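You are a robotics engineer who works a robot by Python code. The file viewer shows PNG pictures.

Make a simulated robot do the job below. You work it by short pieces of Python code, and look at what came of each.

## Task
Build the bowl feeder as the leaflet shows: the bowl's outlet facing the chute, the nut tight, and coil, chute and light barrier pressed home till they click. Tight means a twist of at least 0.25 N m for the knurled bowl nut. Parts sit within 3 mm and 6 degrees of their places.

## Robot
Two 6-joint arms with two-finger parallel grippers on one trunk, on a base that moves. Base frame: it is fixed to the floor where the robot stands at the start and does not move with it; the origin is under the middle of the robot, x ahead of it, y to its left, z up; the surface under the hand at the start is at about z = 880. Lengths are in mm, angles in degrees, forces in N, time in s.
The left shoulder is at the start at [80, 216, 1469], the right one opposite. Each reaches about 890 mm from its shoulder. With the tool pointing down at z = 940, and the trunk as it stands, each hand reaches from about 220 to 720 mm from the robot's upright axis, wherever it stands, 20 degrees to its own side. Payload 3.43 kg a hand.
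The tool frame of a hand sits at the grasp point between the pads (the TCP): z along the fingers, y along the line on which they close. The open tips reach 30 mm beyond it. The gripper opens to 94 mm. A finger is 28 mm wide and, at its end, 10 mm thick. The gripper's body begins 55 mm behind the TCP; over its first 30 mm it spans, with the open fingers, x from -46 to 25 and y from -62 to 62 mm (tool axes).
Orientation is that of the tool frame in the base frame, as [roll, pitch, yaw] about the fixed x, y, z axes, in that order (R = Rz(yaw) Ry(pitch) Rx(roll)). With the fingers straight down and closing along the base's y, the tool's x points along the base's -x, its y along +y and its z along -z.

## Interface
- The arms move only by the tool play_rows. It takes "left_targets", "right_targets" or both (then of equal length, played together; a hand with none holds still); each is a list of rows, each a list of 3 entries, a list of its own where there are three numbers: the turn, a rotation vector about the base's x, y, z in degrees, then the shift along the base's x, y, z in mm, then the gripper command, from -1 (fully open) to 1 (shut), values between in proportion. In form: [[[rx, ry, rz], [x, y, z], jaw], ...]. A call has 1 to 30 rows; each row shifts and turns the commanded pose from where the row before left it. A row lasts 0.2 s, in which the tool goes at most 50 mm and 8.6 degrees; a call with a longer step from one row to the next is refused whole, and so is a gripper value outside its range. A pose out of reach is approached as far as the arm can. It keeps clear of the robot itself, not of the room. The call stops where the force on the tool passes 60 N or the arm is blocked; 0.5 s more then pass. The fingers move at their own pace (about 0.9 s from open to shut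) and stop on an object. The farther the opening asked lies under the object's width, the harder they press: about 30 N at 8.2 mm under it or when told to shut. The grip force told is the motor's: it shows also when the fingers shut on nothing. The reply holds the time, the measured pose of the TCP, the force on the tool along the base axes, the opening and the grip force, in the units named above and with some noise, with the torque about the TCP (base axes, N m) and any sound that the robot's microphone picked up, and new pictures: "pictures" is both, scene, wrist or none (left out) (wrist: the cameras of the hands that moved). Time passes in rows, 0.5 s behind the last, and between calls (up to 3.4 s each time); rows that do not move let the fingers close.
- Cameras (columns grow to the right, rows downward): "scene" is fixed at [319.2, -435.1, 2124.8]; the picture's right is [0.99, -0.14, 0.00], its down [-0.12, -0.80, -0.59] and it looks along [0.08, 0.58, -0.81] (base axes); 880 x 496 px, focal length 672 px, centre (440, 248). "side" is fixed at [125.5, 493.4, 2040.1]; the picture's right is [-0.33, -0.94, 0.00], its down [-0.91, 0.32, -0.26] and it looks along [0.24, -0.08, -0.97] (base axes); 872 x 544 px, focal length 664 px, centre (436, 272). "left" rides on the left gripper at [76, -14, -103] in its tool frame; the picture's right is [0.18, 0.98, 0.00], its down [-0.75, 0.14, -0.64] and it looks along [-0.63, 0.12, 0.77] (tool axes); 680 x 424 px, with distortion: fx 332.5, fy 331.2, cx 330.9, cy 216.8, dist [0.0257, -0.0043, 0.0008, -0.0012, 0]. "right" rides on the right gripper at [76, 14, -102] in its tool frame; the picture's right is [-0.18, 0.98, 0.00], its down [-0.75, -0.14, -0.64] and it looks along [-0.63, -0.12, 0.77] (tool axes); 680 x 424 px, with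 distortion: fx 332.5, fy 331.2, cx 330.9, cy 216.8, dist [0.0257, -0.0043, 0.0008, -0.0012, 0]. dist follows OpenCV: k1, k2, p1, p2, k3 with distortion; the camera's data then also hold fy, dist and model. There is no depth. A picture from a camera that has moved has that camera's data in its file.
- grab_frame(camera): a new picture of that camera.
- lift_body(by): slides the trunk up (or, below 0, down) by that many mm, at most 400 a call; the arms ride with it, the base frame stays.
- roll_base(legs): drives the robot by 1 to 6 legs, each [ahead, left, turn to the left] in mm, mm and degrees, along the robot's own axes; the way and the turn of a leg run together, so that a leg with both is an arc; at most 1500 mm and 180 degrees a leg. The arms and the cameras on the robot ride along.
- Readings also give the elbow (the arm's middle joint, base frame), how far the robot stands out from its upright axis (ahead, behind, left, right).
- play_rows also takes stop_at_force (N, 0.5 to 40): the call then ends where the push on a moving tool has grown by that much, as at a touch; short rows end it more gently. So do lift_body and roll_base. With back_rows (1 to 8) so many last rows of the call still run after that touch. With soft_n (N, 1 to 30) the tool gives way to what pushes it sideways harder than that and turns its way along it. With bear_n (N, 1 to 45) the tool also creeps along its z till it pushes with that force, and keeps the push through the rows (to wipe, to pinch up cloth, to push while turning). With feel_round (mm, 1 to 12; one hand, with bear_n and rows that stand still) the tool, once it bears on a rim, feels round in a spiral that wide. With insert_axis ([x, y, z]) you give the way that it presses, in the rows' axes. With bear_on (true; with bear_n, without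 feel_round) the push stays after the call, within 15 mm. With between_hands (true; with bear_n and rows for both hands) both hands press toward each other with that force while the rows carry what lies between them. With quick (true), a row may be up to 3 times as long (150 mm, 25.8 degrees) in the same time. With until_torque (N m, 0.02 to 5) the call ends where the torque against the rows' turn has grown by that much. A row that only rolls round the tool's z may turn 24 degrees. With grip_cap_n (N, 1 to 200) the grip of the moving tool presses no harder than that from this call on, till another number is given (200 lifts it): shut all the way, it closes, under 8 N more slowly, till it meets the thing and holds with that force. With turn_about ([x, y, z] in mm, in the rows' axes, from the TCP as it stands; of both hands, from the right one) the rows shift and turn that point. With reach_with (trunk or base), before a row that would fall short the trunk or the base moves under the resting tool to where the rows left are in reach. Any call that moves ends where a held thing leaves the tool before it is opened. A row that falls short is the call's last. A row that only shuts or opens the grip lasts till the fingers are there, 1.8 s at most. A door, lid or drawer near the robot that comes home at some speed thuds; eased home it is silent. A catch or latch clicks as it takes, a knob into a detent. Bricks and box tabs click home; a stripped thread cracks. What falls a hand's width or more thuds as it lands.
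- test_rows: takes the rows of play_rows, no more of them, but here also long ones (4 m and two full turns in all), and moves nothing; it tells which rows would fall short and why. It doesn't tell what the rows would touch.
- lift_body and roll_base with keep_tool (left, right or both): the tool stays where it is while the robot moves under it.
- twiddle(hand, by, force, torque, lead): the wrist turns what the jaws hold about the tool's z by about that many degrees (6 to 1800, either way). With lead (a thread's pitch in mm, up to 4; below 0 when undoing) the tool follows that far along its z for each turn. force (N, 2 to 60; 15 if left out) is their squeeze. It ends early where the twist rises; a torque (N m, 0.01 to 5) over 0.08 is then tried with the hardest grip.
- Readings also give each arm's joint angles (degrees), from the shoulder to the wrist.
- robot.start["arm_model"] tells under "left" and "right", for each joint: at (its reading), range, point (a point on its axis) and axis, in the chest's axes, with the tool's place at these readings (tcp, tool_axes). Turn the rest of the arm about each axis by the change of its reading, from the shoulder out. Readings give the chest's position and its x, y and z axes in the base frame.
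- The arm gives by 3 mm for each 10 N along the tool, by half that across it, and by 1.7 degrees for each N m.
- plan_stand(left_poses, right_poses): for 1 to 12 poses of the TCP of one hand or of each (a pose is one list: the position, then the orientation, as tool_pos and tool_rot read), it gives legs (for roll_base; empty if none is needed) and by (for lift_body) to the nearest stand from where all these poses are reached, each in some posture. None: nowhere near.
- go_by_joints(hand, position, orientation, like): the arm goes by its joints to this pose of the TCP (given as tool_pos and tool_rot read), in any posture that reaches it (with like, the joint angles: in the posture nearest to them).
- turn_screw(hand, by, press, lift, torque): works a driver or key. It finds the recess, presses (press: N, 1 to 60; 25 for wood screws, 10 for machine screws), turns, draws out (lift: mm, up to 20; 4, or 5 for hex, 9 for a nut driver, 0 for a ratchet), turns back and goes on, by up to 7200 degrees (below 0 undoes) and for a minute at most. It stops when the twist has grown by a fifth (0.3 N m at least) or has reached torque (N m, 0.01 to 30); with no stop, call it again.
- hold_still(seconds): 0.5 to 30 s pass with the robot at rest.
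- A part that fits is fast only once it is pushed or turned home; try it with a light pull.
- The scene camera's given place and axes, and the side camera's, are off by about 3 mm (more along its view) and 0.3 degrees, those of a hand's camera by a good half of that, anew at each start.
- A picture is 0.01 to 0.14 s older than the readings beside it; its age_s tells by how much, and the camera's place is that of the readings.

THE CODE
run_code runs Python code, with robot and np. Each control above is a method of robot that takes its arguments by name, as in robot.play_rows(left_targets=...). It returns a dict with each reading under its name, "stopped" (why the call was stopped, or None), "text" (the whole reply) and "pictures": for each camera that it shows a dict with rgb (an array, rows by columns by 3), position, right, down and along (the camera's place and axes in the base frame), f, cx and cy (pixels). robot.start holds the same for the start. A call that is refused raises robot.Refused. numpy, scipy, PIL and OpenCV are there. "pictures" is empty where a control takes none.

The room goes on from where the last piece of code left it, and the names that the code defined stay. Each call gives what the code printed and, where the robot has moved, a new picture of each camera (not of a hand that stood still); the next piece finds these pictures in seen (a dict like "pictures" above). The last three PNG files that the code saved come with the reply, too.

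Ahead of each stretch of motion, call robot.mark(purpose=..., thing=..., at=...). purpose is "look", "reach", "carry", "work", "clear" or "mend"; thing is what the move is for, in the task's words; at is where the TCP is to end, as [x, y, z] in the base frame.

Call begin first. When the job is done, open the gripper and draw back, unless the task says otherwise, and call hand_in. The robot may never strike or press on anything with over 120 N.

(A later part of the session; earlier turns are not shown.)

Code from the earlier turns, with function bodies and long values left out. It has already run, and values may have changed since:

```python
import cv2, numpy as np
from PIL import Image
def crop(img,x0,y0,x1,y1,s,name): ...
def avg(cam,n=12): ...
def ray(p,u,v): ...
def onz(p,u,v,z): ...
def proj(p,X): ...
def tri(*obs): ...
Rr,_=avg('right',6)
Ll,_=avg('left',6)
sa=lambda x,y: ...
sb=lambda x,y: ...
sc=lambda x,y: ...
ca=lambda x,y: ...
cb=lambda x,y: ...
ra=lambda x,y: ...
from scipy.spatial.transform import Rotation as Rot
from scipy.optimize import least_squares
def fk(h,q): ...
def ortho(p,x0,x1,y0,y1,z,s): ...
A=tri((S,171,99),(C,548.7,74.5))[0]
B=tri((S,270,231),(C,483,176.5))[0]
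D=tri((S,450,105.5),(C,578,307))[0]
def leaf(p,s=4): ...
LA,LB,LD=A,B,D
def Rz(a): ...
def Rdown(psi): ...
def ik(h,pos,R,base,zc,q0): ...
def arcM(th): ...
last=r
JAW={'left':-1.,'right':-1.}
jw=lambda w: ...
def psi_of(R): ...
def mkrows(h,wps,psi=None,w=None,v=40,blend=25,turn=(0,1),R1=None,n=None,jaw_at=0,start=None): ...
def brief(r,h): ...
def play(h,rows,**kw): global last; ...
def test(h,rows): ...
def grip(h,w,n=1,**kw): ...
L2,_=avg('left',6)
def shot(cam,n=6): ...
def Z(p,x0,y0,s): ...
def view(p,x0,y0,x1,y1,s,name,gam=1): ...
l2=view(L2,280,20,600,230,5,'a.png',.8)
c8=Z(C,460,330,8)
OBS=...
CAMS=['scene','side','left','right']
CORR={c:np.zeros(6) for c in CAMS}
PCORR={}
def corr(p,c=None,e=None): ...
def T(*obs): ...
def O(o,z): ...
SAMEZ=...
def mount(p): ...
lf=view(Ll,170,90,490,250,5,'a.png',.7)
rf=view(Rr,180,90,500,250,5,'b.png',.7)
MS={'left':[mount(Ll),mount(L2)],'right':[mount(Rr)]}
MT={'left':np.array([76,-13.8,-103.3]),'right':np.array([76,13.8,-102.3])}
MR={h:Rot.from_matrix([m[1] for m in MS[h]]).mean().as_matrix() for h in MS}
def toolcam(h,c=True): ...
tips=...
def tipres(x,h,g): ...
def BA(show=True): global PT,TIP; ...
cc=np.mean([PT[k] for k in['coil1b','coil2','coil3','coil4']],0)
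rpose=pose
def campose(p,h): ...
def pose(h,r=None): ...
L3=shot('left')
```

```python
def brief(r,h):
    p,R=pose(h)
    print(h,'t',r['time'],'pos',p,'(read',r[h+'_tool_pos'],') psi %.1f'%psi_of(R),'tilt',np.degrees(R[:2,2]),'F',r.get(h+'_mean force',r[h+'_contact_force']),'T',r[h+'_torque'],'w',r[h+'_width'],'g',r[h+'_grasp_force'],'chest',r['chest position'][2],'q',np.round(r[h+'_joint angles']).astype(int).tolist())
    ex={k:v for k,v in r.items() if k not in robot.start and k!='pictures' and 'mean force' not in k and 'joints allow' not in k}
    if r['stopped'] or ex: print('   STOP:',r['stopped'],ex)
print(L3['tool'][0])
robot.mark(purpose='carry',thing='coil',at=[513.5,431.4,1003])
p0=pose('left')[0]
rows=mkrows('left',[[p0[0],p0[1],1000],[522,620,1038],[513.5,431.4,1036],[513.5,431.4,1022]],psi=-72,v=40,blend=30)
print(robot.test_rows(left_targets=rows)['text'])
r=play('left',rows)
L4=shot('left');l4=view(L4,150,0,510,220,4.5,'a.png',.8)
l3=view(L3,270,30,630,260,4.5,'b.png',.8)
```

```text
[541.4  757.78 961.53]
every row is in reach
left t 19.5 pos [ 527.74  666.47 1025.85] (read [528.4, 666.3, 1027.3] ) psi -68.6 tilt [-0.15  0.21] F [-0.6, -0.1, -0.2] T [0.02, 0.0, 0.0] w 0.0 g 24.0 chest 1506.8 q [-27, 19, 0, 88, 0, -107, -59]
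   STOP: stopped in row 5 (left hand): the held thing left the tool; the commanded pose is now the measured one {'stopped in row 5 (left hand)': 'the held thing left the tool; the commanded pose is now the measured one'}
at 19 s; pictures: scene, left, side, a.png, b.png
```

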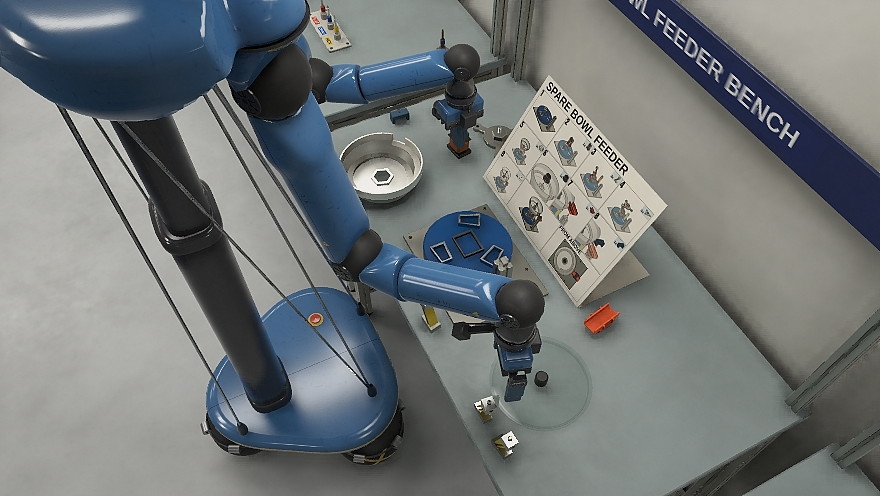

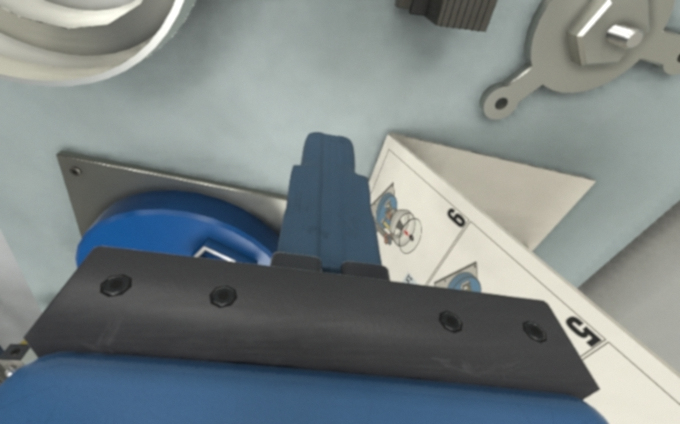

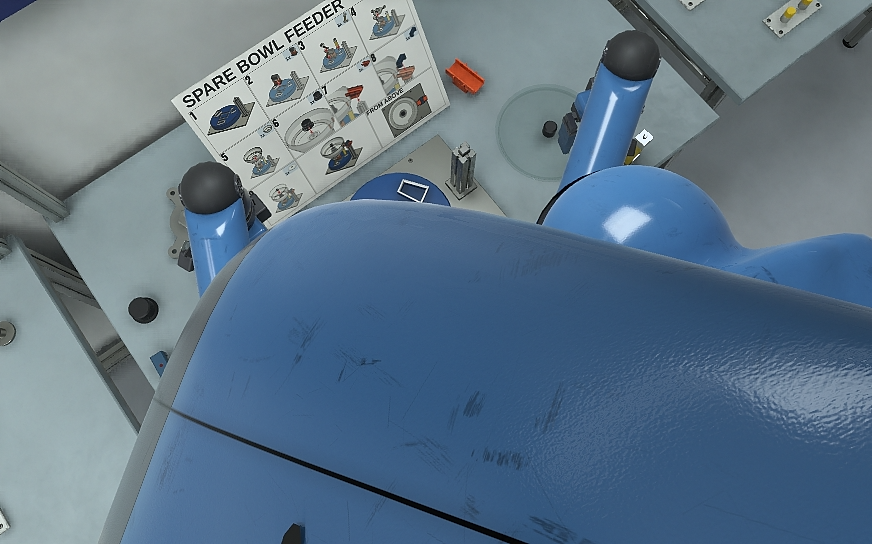

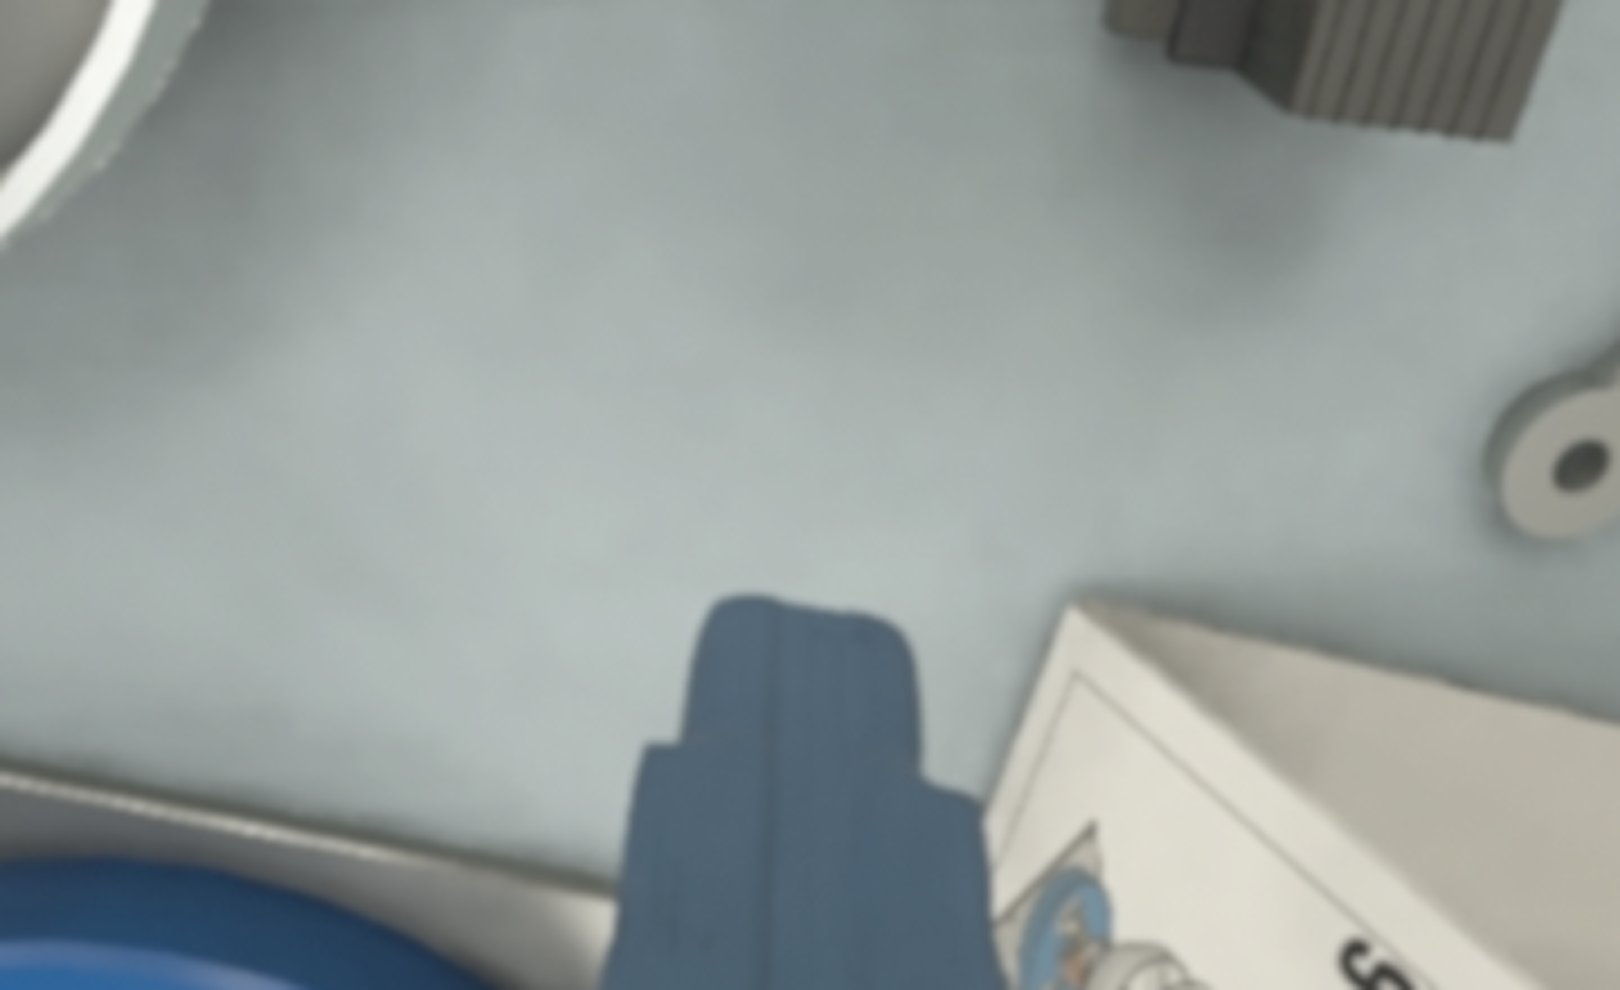

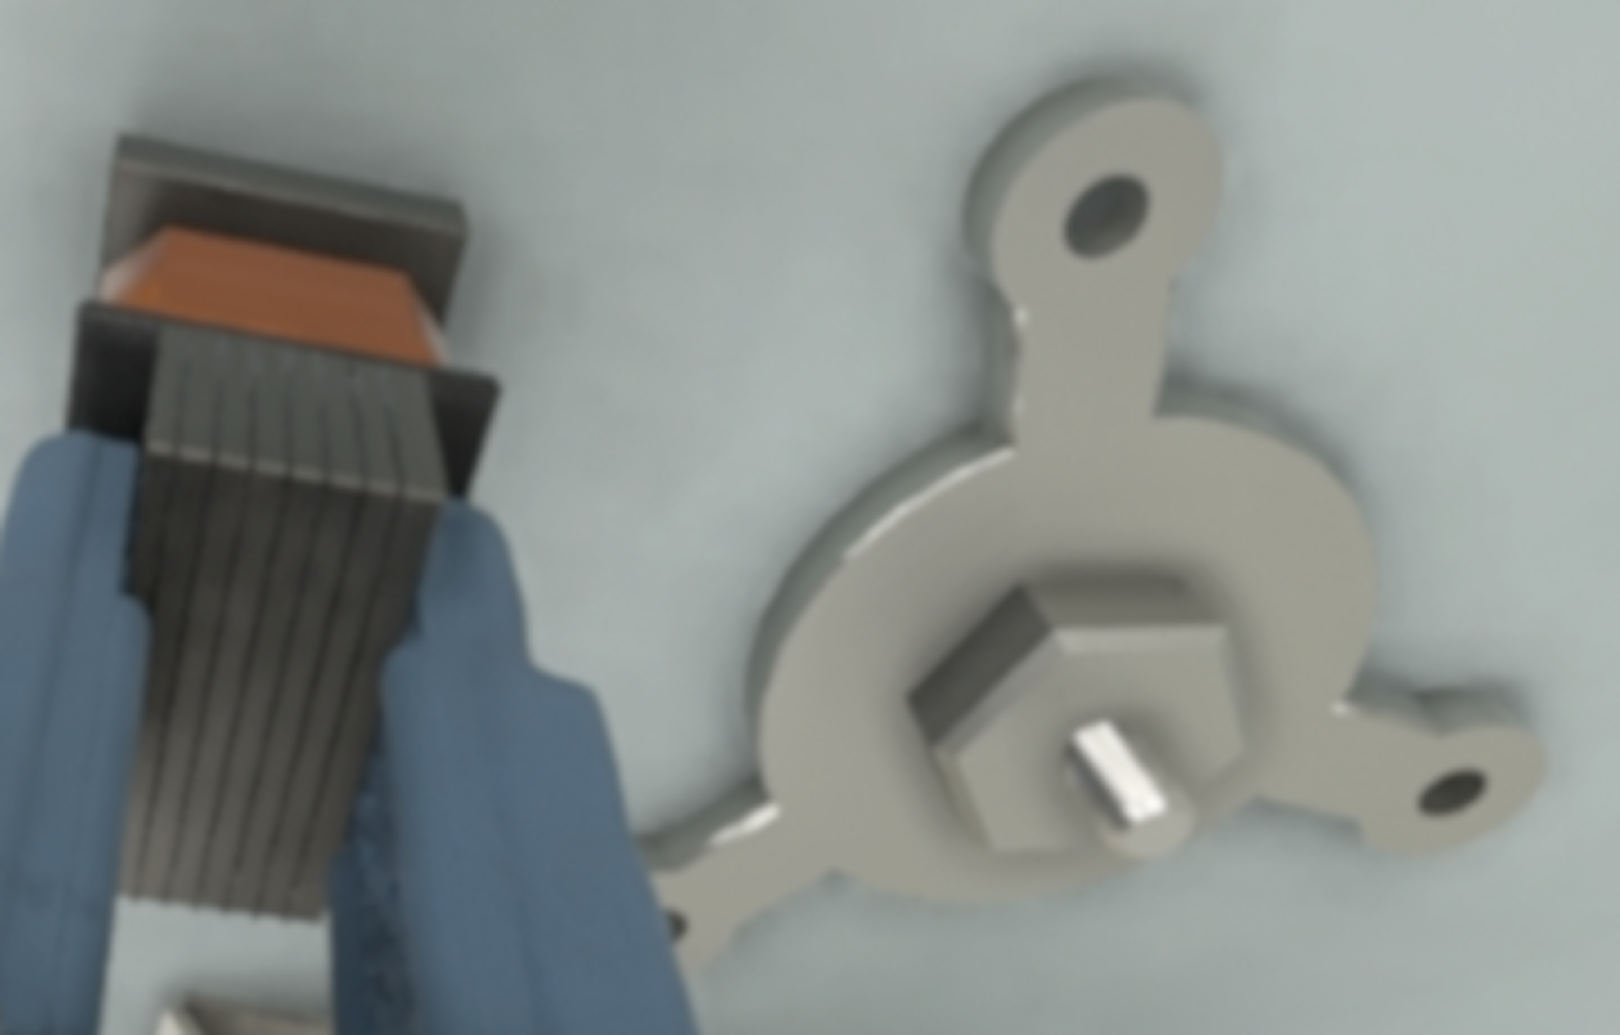

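```python
print(r['text'])
a=O(l4(1290,112),952.6);b=O(l4(1513,143),952.6);print(a,b,PT['coil3'],PT['coil2'],np.degrees(np.arctan2(*(b-a)[[1,0]])))
C3=shot('scene',8);view(C3,420,70,520,170,10,'a.png',.8)
print([O(l3(*x),952.6) for x in [(146,450),(444,498),(322,920)]])
```

```text
time: 19.5
left_tool_pos: [528.4, 666.3, 1027.3]
left_tool_rot: [-179.9, -0.2, 111.5]
left_contact_force: [-0.6, -0.1, -0.2]
left_torque: [0.02, 0.0, 0.0]
left_width: 0.0
left_grasp_force: 24.0
left_joint angles: [-27.1, 19.1, 0.0, 87.7, -0.1, -106.9, -59.0]
left_elbow: [216.1, 719.0, 1176.0]
right_tool_pos: [521.3, 78.1, 1036.8]
right_tool_rot: [180.0, -0.1, 179.6]
right_contact_force: [0.0, -0.6, 0.1]
right_torque: [-0.02, 0.01, -0.01]
right_width: 93.9
right_grasp_force: 0.1
right_joint angles: [55.5, 10.7, 0.0, 101.3, -0.2, -112.1, -37.5]
right_elbow: [277.8, 267.8, 1156.9]
left joints allow a turn about the tool's z of: [110.0, -230.0]
trunk travel left (down, up): [-839.0, 1.0]
robot x, y, heading: [51.8, 513.2, 17.9]
stands out: [548.0, 386.0, 328.0, 620.0]
chest position: [56.8, 511.8, 1506.8]
chest axes: [[0.9532, 0.3023, -0.0001], [-0.3023, 0.9532, 0.001], [0.0004, -0.0009, 1.0]]
stopped in row 5 (left hand): the held thing left the tool; the commanded pose is now the measured one
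[546.09 733.13 952.6 ] [567.47 743.17 952.6 ] [538.87 729.89 952.56] [561.08 739.46 952.55] 25.1490779639633
[array([521.  , 774.66, 952.6 ]), array([542.81, 784.49, 952.6 ]), array([561.55, 741.15, 952.6 ])]
at 19 s; pictures: a.png
```

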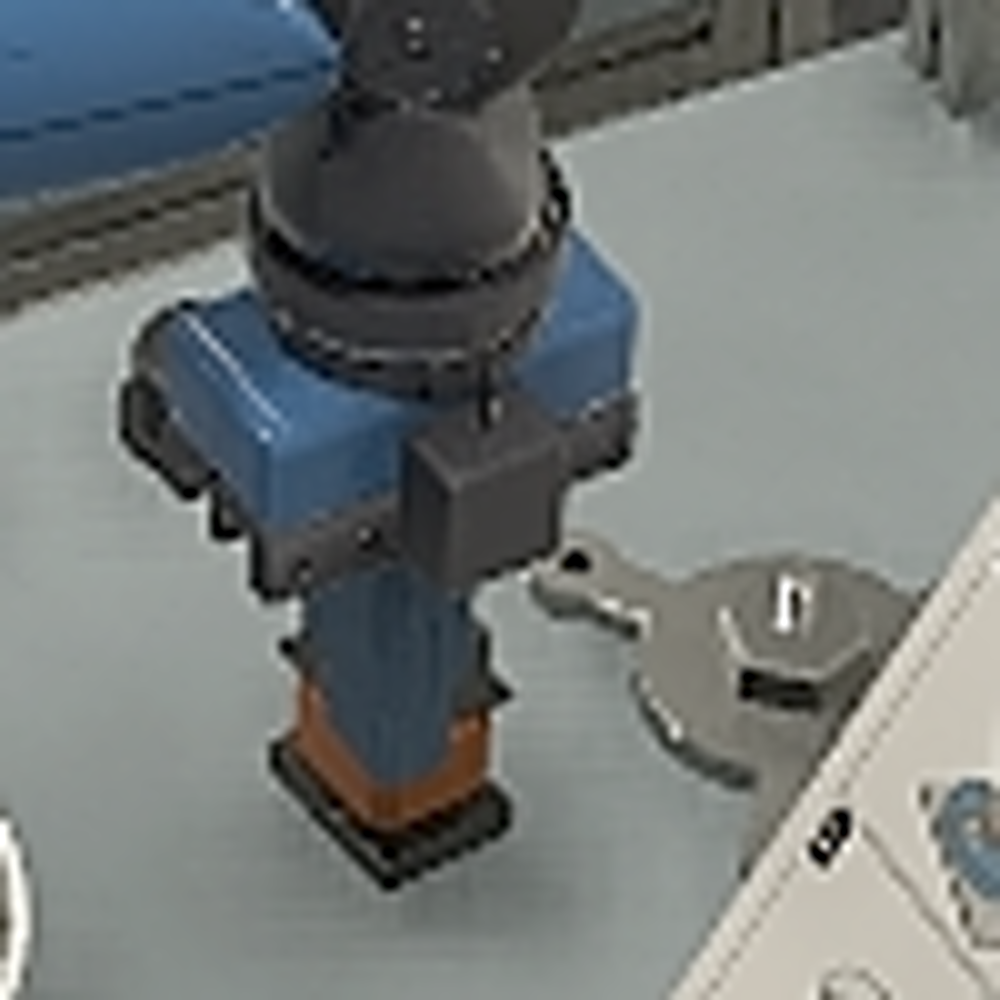

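```python
robot.mark(purpose='mend',thing='coil',at=[546.7,759.8,960])
r=play('left',mkrows('left',[[546.7,759.8,1022],[546.7,759.8,960]],psi=-65.3,w=56,v=25,blend=22))
L5=shot('left');l5=view(L5,220,30,460,260,5,'a.png',.8)
```

```text
left t 22.3 pos [546.78 761.24 960.28] (read [547.4, 761.9, 961.0] ) psi -65.5 tilt [-0.07 -0.03] F [-0.2, -0.1, -0.8] T [-0.01, 0.0, 0.02] w 55.6 g 0.2 chest 1506.4 q [-16, 20, 0, 74, 0, -94, -68]
at 22 s; pictures: scene, left, side, a.png
```

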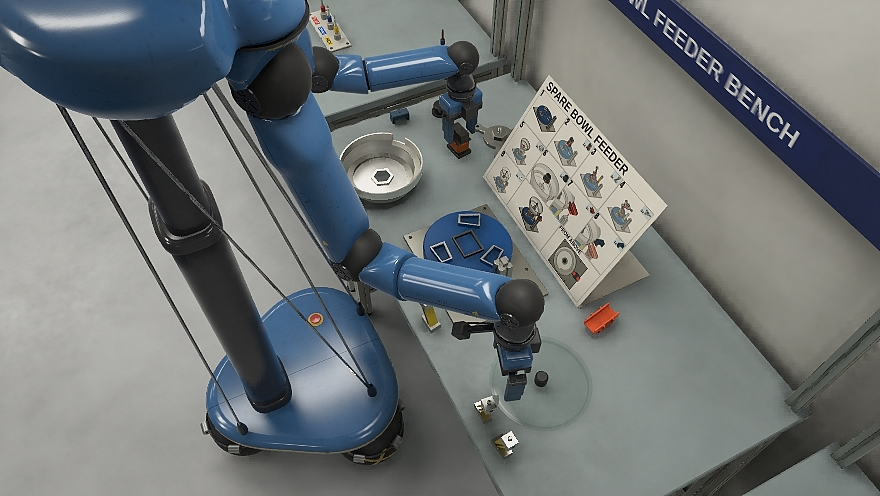

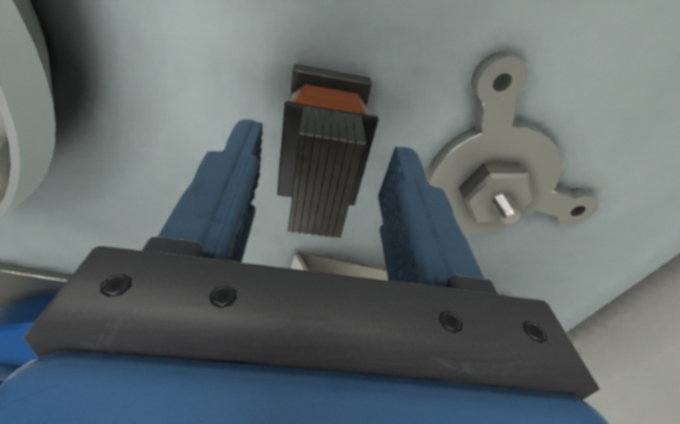

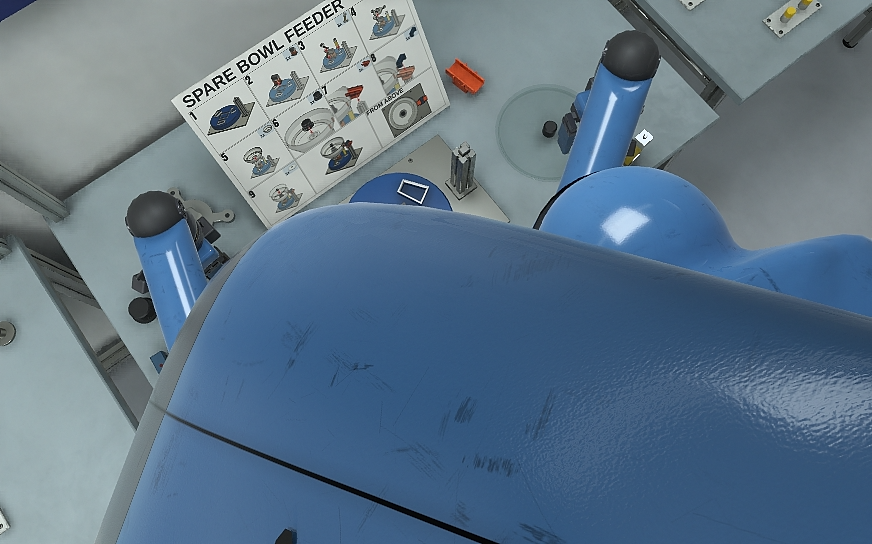

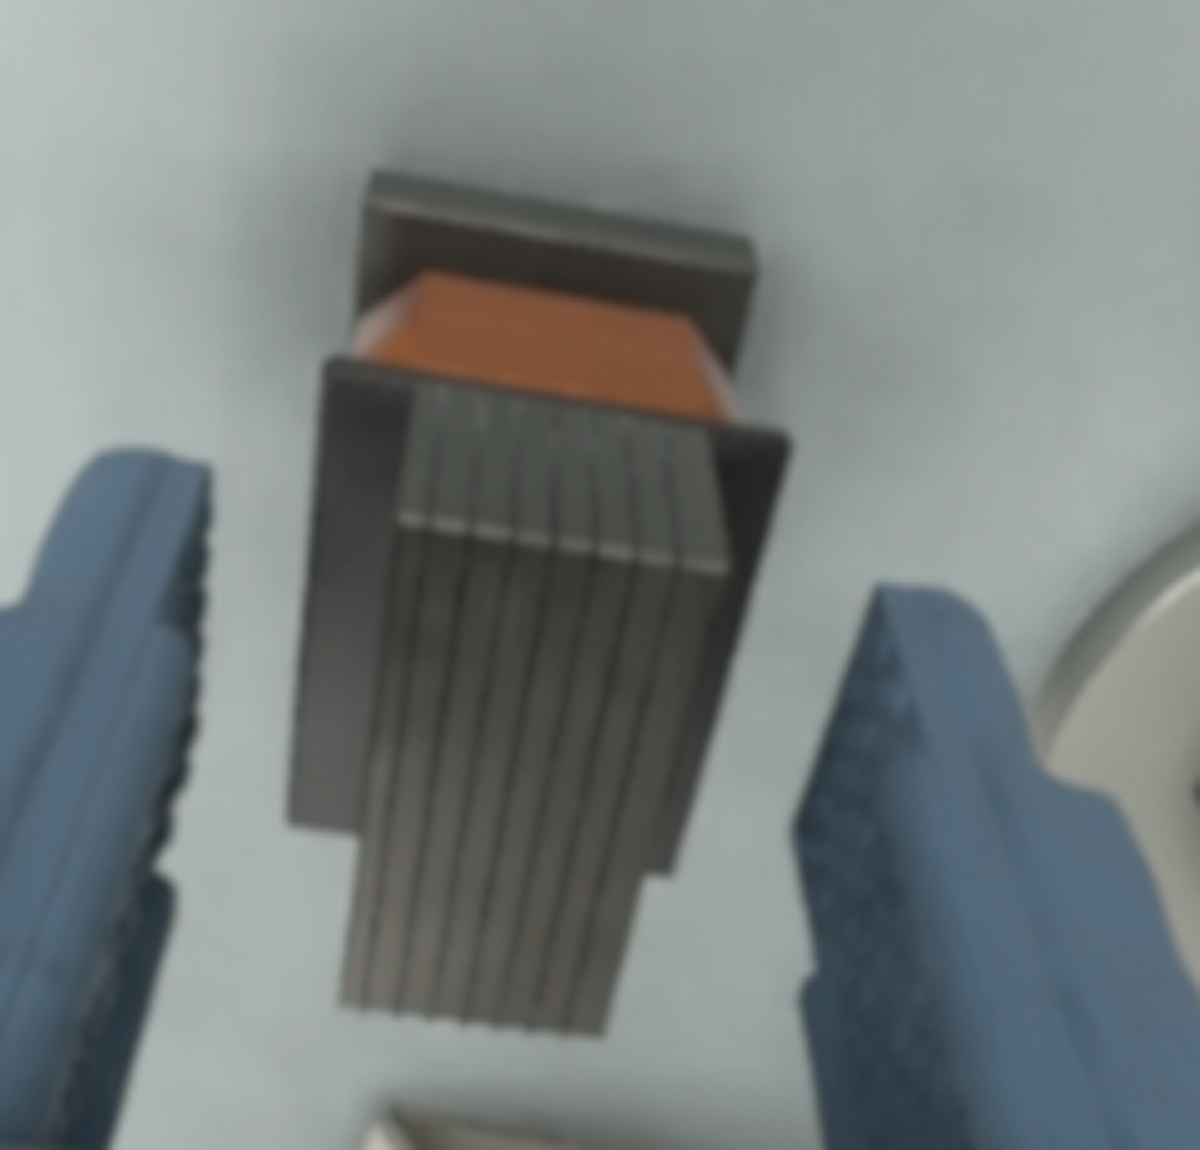

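```python
c5=np.array([O(l5(*x),952.6) for x in [(398,516),(729,569),(606,1039),(338,1003)]]);print(c5.mean(0))
r=grip('left',0,grip_cap_n=200)
r=play('left',[[[0,0,0],[0,0,d],1] for d in (1,2,3,3,2,0,0)])
L6=shot('left');l6=view(L6,220,30,460,260,5,'a.png',.8)
```

```text
[546.51 760.51 952.6 ]
left t 23.3 pos [546.64 761.79 960.91] (read [546.8, 759.9, 960.2] ) psi -65.5 tilt [-0.12 -0.09] F [-0.52, -0.05, 0.17] T [-0.03, -0.02, 0.01] w 23.4 g 29.5 chest 1506.4 q [-16, 21, 0, 74, 0, -94, -68]
left t 24.8 pos [546.79 761.35 970.09] (read [547.2, 761.1, 972.3] ) psi -65.5 tilt [-0.13 -0.08] F [0.12, -0.05, -5.64] T [0.02, -0.03, -0.01] w 23.4 g 29.8 chest 1507.8 q [-16, 20, 0, 76, 0, -96, -68]
at 25 s; pictures: scene, left, side, a.png
```

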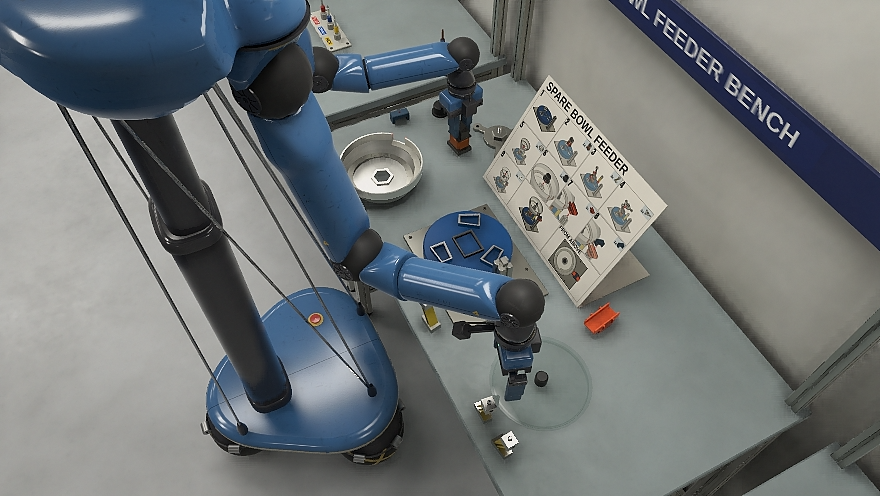

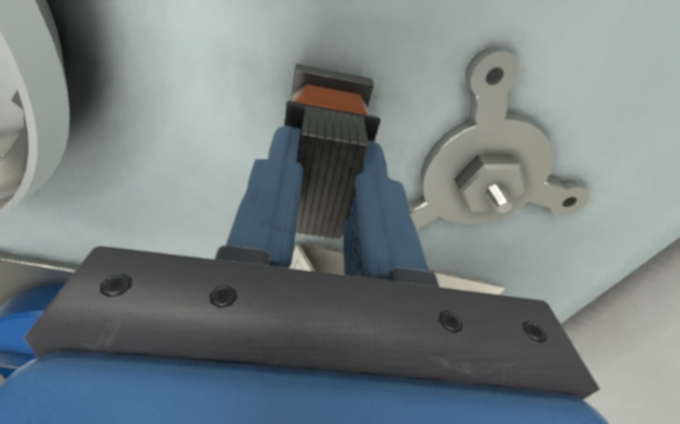

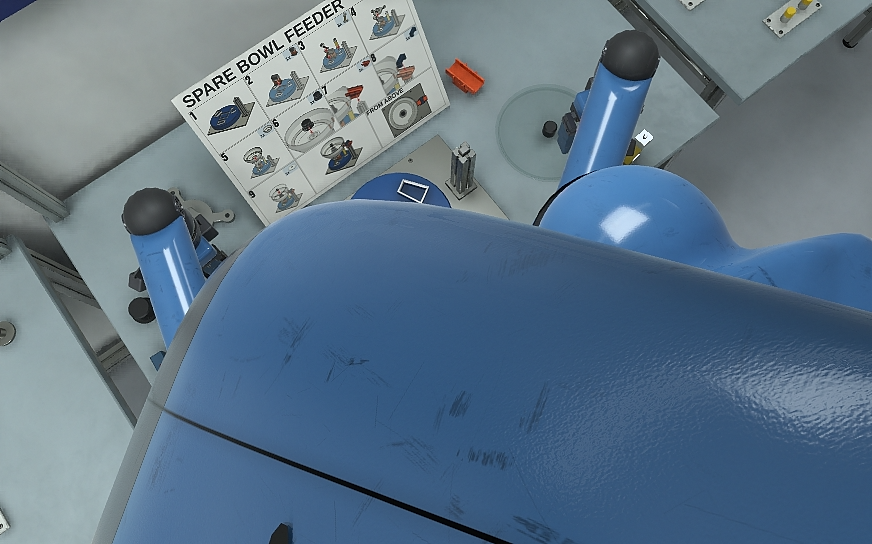

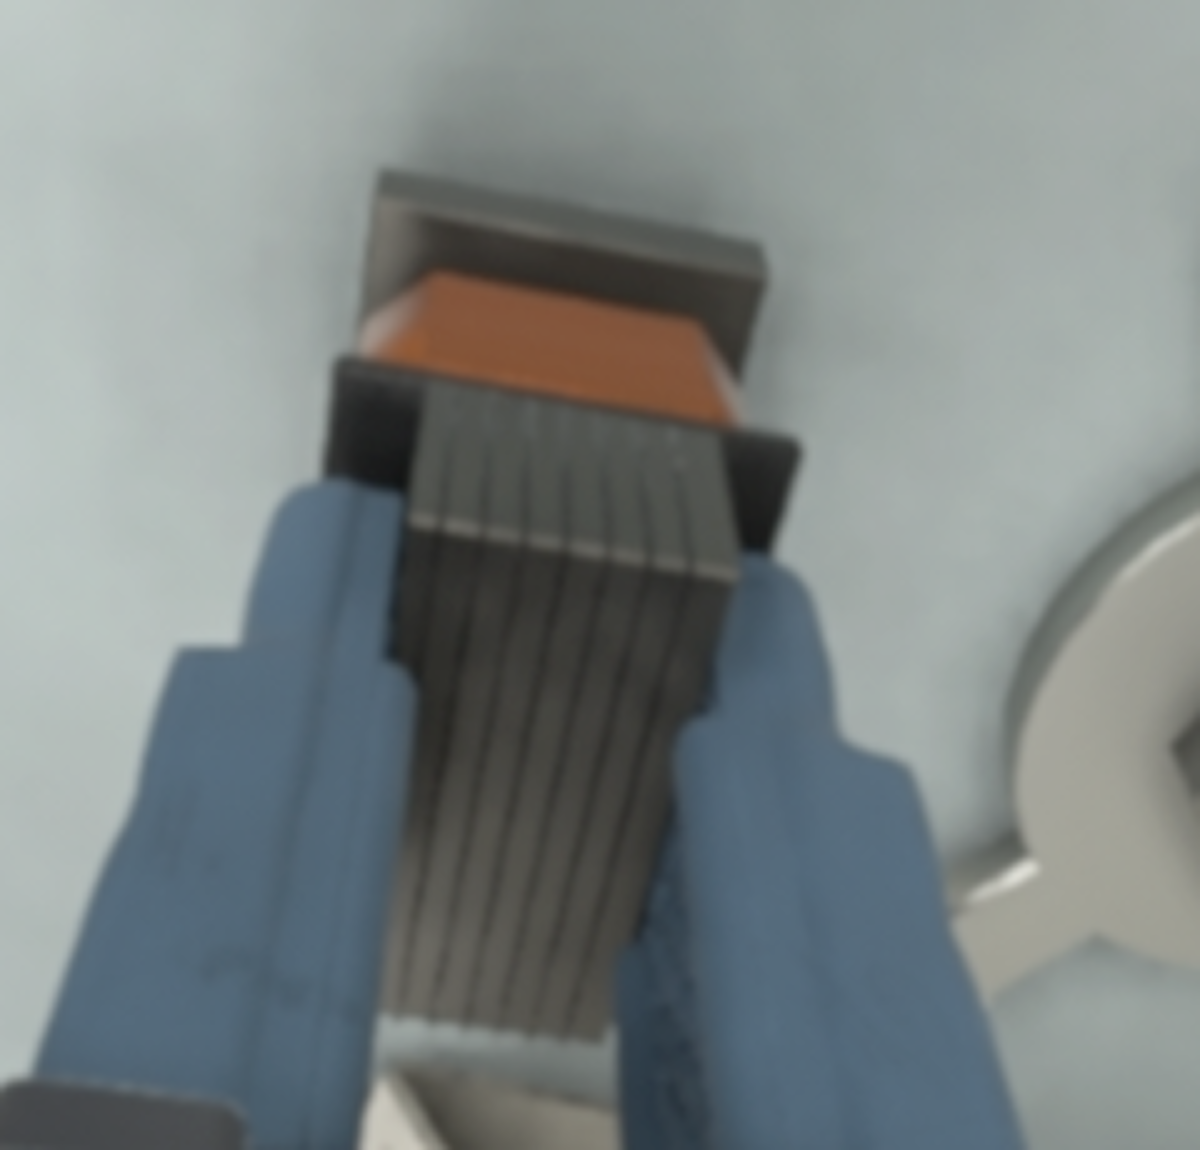

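```python
def mkrows(h,wps,psi=None,w=None,v=40,blend=25,turn=(0,1),R1=None,n=None,jaw_at=0,start=None,ramp=2.6,wmax=8.4):
    p0,R0=start or pose(h)
    P_=[p0]+[np.array(x,float) for x in wps];pts=[P_[0]]
    for i in range(1,len(P_)-1):
        a,b,c=P_[i-1],P_[i],P_[i+1];la=np.linalg.norm(b-a)+1e-9;lc=np.linalg.norm(c-b)+1e-9
        s=b+(a-b)*min(blend/la,.5);e=b+(c-b)*min(blend/lc,.5)
        pts+=[(1-t)**2*s+2*t*(1-t)*b+t*t*e for t in np.linspace(0,1,12)]
    pts.append(P_[-1]);pts=np.array(pts);L=np.r_[0,np.cumsum(np.linalg.norm(np.diff(pts,axis=0),axis=1))]
    ps0=psi_of(R0)
    if R1 is not None: psi=ps0+((psi_of(R1)-ps0+180)%360-180)
    if psi is not None:
        if R1 is None: R1=Rdown(psi)
        t0=Rot.from_matrix(R0@Rdown(ps0).T).as_rotvec();t1=Rot.from_matrix(R1@Rdown(psi).T).as_rotvec()
    def build(n):
        sp=np.minimum(np.minimum(np.arange(n)+.6,n-np.arange(n)-.4)/ramp,1);ss=np.cumsum(sp)/sp.sum()
        rows=[];pp,Rp=p0,R0
        for s in ss:
            p=np.array([np.interp(s*L[-1],L,pts[:,k]) for k in range(3)])
            if psi is None: R=R0
            else:
                u=np.clip((s-turn[0])/(turn[1]-turn[0]),0,1)
                R=Rot.from_rotvec(t0+(t1-t0)*u).as_matrix()@Rdown(ps0+(psi-ps0)*u)
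            j=JAW[h] if (w is None or s<jaw_at) else jw(w)
            rows.append([np.degrees(Rot.from_matrix(R@Rp.T).as_rotvec()).tolist(),(p-pp).tolist(),j]);pp,Rp=p,R
        return rows
    if n: return build(n)
    for n in range(2,120):
        rows=build(n)
        if max(np.linalg.norm(x[0]) for x in rows)<wmax and max(np.linalg.norm(x[1]) for x in rows)<=v: return rows
robot.mark(purpose='carry',thing='coil',at=[513.5,431.4,1003])
rows=mkrows('left',[[515,570,1030],[513.5,431.4,1030],[513.5,431.4,1020]],psi=-72,v=20,blend=30,ramp=5)
r=play('left',rows)
L7=shot('left');l7=view(L7,150,0,510,220,4.5,'a.png',.8)
```

```text
left t 29.7 pos [ 513.62  429.6  1019.17] (read [513.3, 429.4, 1020.1] ) psi -71.8 tilt [-0.03  0.1 ] F [-0.1, 0.3, -5.2] T [0.01, 0.02, 0.01] w 23.4 g 30.0 chest 1507.8 q [-53, 32, 0, 65, 0, -98, -37]
at 30 s; pictures: scene, left, side, a.png
```

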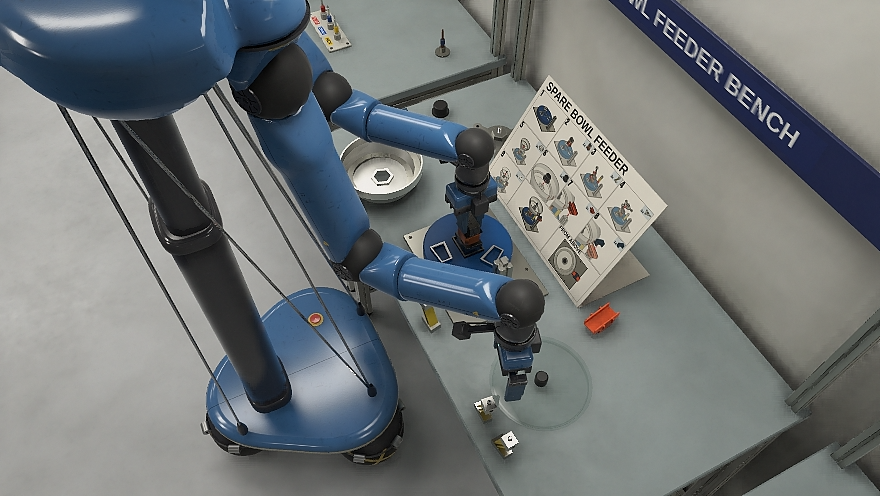

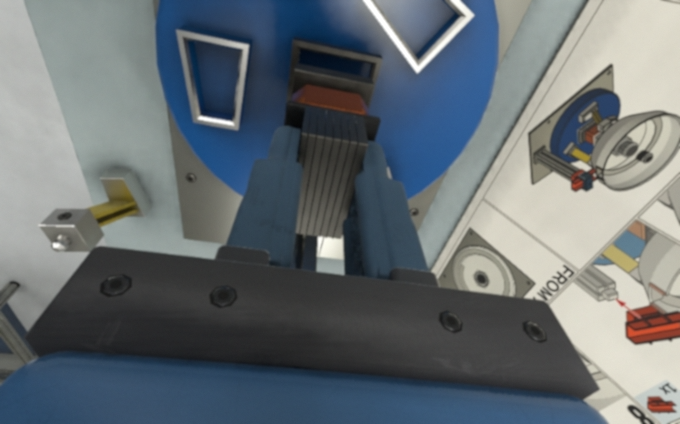

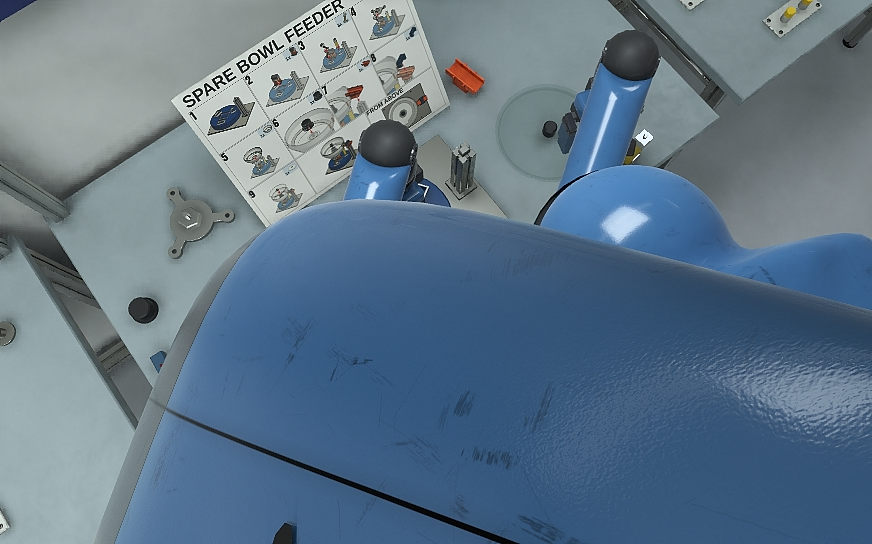

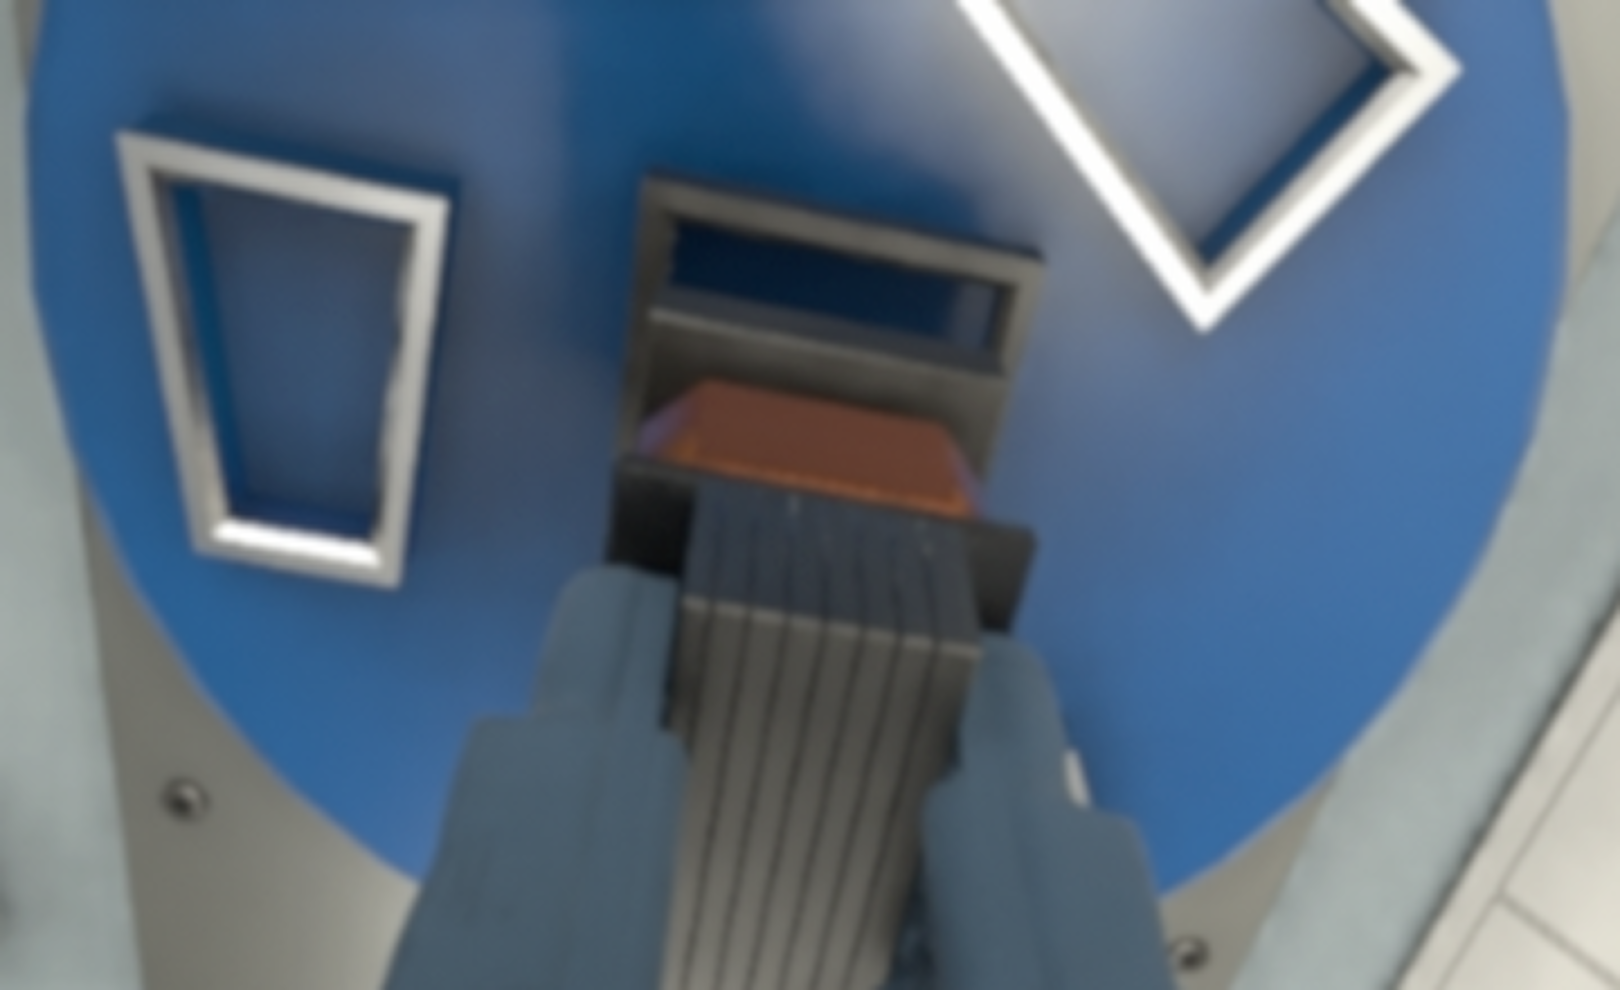

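```python
OBS['C1'].append(l7(450,200));OBS['C2'].append(l7(400,590));OBS['C3'].append(l7(193,553));OBS['C4']=[l7(116,131),ca(238,342)];SAMEZ[3].append('C4')
OBS['B2'].append(l7(1203,333));OBS['B1'].append(l7(1464,68));OBS['cs4'].append(l7(643,176));OBS['cs1'].append(l7(1047,260))
OBS['scr3'].append(l7(184,800));OBS['scr2'].append(l7(1187,956))
OBS['sphole']+=[l3(1106,216)];OBS['sphole2']+=[l3(1452,792)];OBS['stud'].append(l3(1151,820));OBS['sphole3']=[l4(1581,466),sb(587,226)];SAMEZ[6].append('sphole3')
OBS['scr4'].append((L4,76,170.5))
BA(['cs1','cs2','cs3','cs4','C1','C2','C3','C4','B1','B2','sphole','sphole2','sphole3','stud'])
FC=np.mean([PT['cs%d'%i] for i in range(1,5)],0);print(FC,np.mean([PT['scr%d'%i] for i in range(1,5)],0))
def TO(o,z): return onz(toolcam(o[0]['cam']),o[1],o[2],z)
zt=960.9-PT['coil2'][2];ct=np.array([TO(l6(*x),zt) for x in [(408,519),(739,576)]]);print('core edge in tool',ct)
print('base edge in tool',TO(l6(380,170),80.9),TO(l6(765,242),80.9))
def leafc(p,s=4):
    global A,B,D
    A,B,D=LA+[4,2,-1],LB+[4,2,-1],LD+[4,2,-1];return leaf(corr(p),s)
Image.fromarray(leafc(L7)[440:1200,430:1650]).save('a.png')
l7s=view(L7,25,150,165,270,8,'b.png',.8)
```

```text
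scene [ 1.9  -0.24  1.8   0.05  0.14 -0.25] side [-1.04 -0.97  1.52  0.03 -0.09  0.07] left [ 1.53 -1.53  2.01 -0.06  0.32 -0.03] right [-0.36  0.07 -1.25  0.02 -0.05  0.05] tip [29.41 47.83 13.66]
cs1 [527.25 468.5  926.2 ]; cs2 [546.01 410.39 926.21]; cs3 [500.24 395.32 926.2 ]; cs4 [481.11 453.09 926.19]; C1 [462.93 441.18 930.78]; C2 [473.53 392.65 930.82]; C3 [448.07 384.15 930.78]; C4 [428.49 429.65 930.79]; B1 [554.76 507.04 930.8 ]; B2 [547.44 471.62 930.79]; sphole [607.73 830.04 888.3 ]; sphole2 [719.65 806.84 888.29]; sphole3 [642.82 721.52 888.29]; stud [655.84 786.56 918.17]; 
[513.65 431.82 926.2 ] [513.98 432.21 887.87]
core edge in tool [[ 22.27 -12.19   8.4 ]
 [ 22.35  11.94   8.4 ]]
base edge in tool [ 24.19 -19.98  80.9 ] [24.77 20.65 80.9 ]
at 30 s; pictures: a.png, b.png
```

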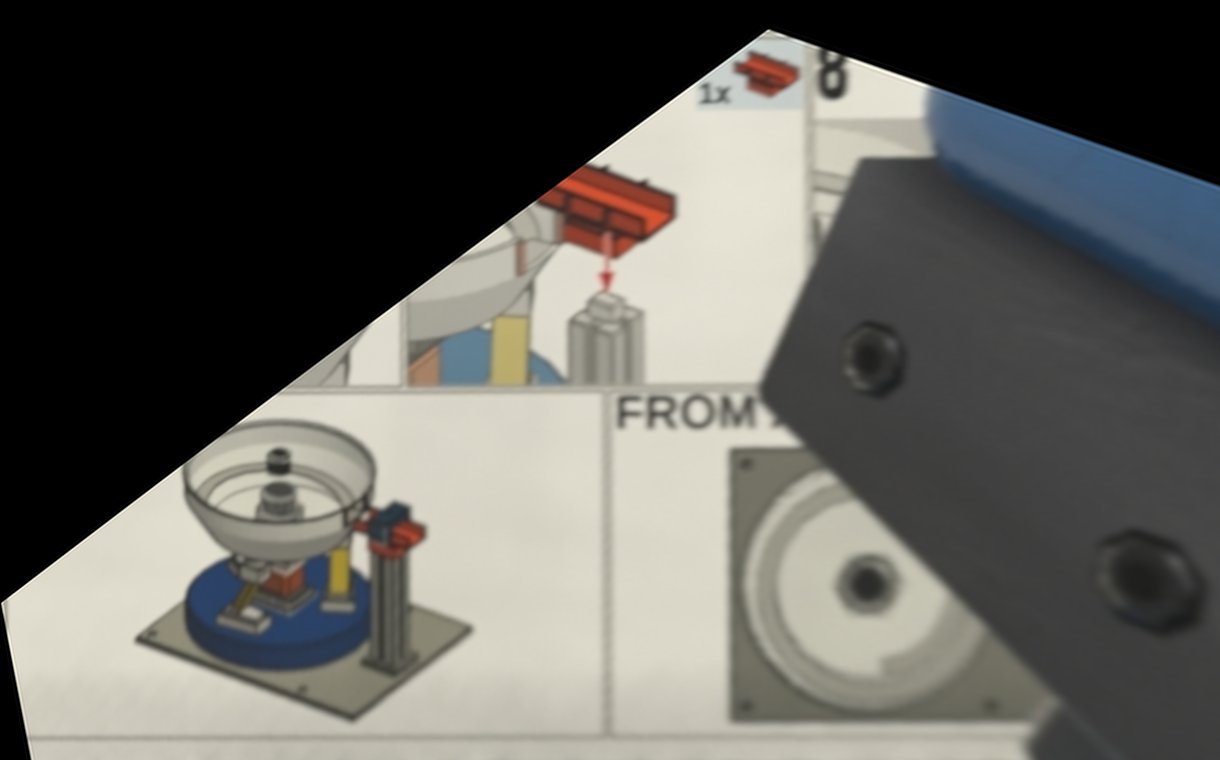

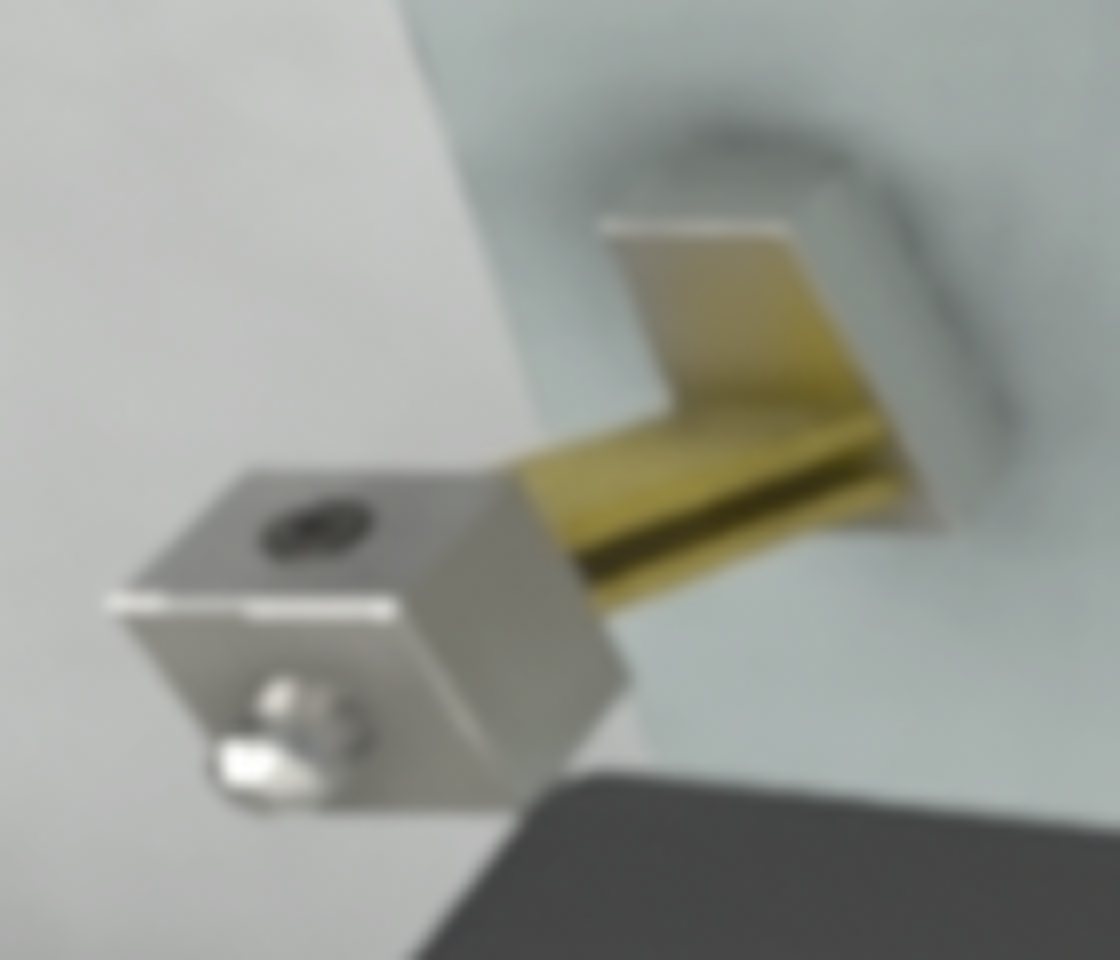

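```python
r=play('left',mkrows('left',[[513.3,433.4,1013],[513.3,433.4,1004]],psi=-72,v=5,blend=4),stop_at_force=12)
robot.mark(purpose='work',thing='coil',at=[513.3,433.4,1000])
L8=shot('left');l8=view(L8,240,10,440,170,6,'a.png',.7)
```

```text
left t 31.2 pos [ 513.08  433.09 1004.83] (read [512.5, 434.9, 1006.7] ) psi -71.8 tilt [0.06 0.09] F [0.0, -0.4, -4.1] T [-0.03, -0.02, -0.03] w 23.4 g 30.2 chest 1507.5 q [-52, 32, 0, 63, 0, -95, -37]
at 31 s; pictures: scene, left, side, a.png
```

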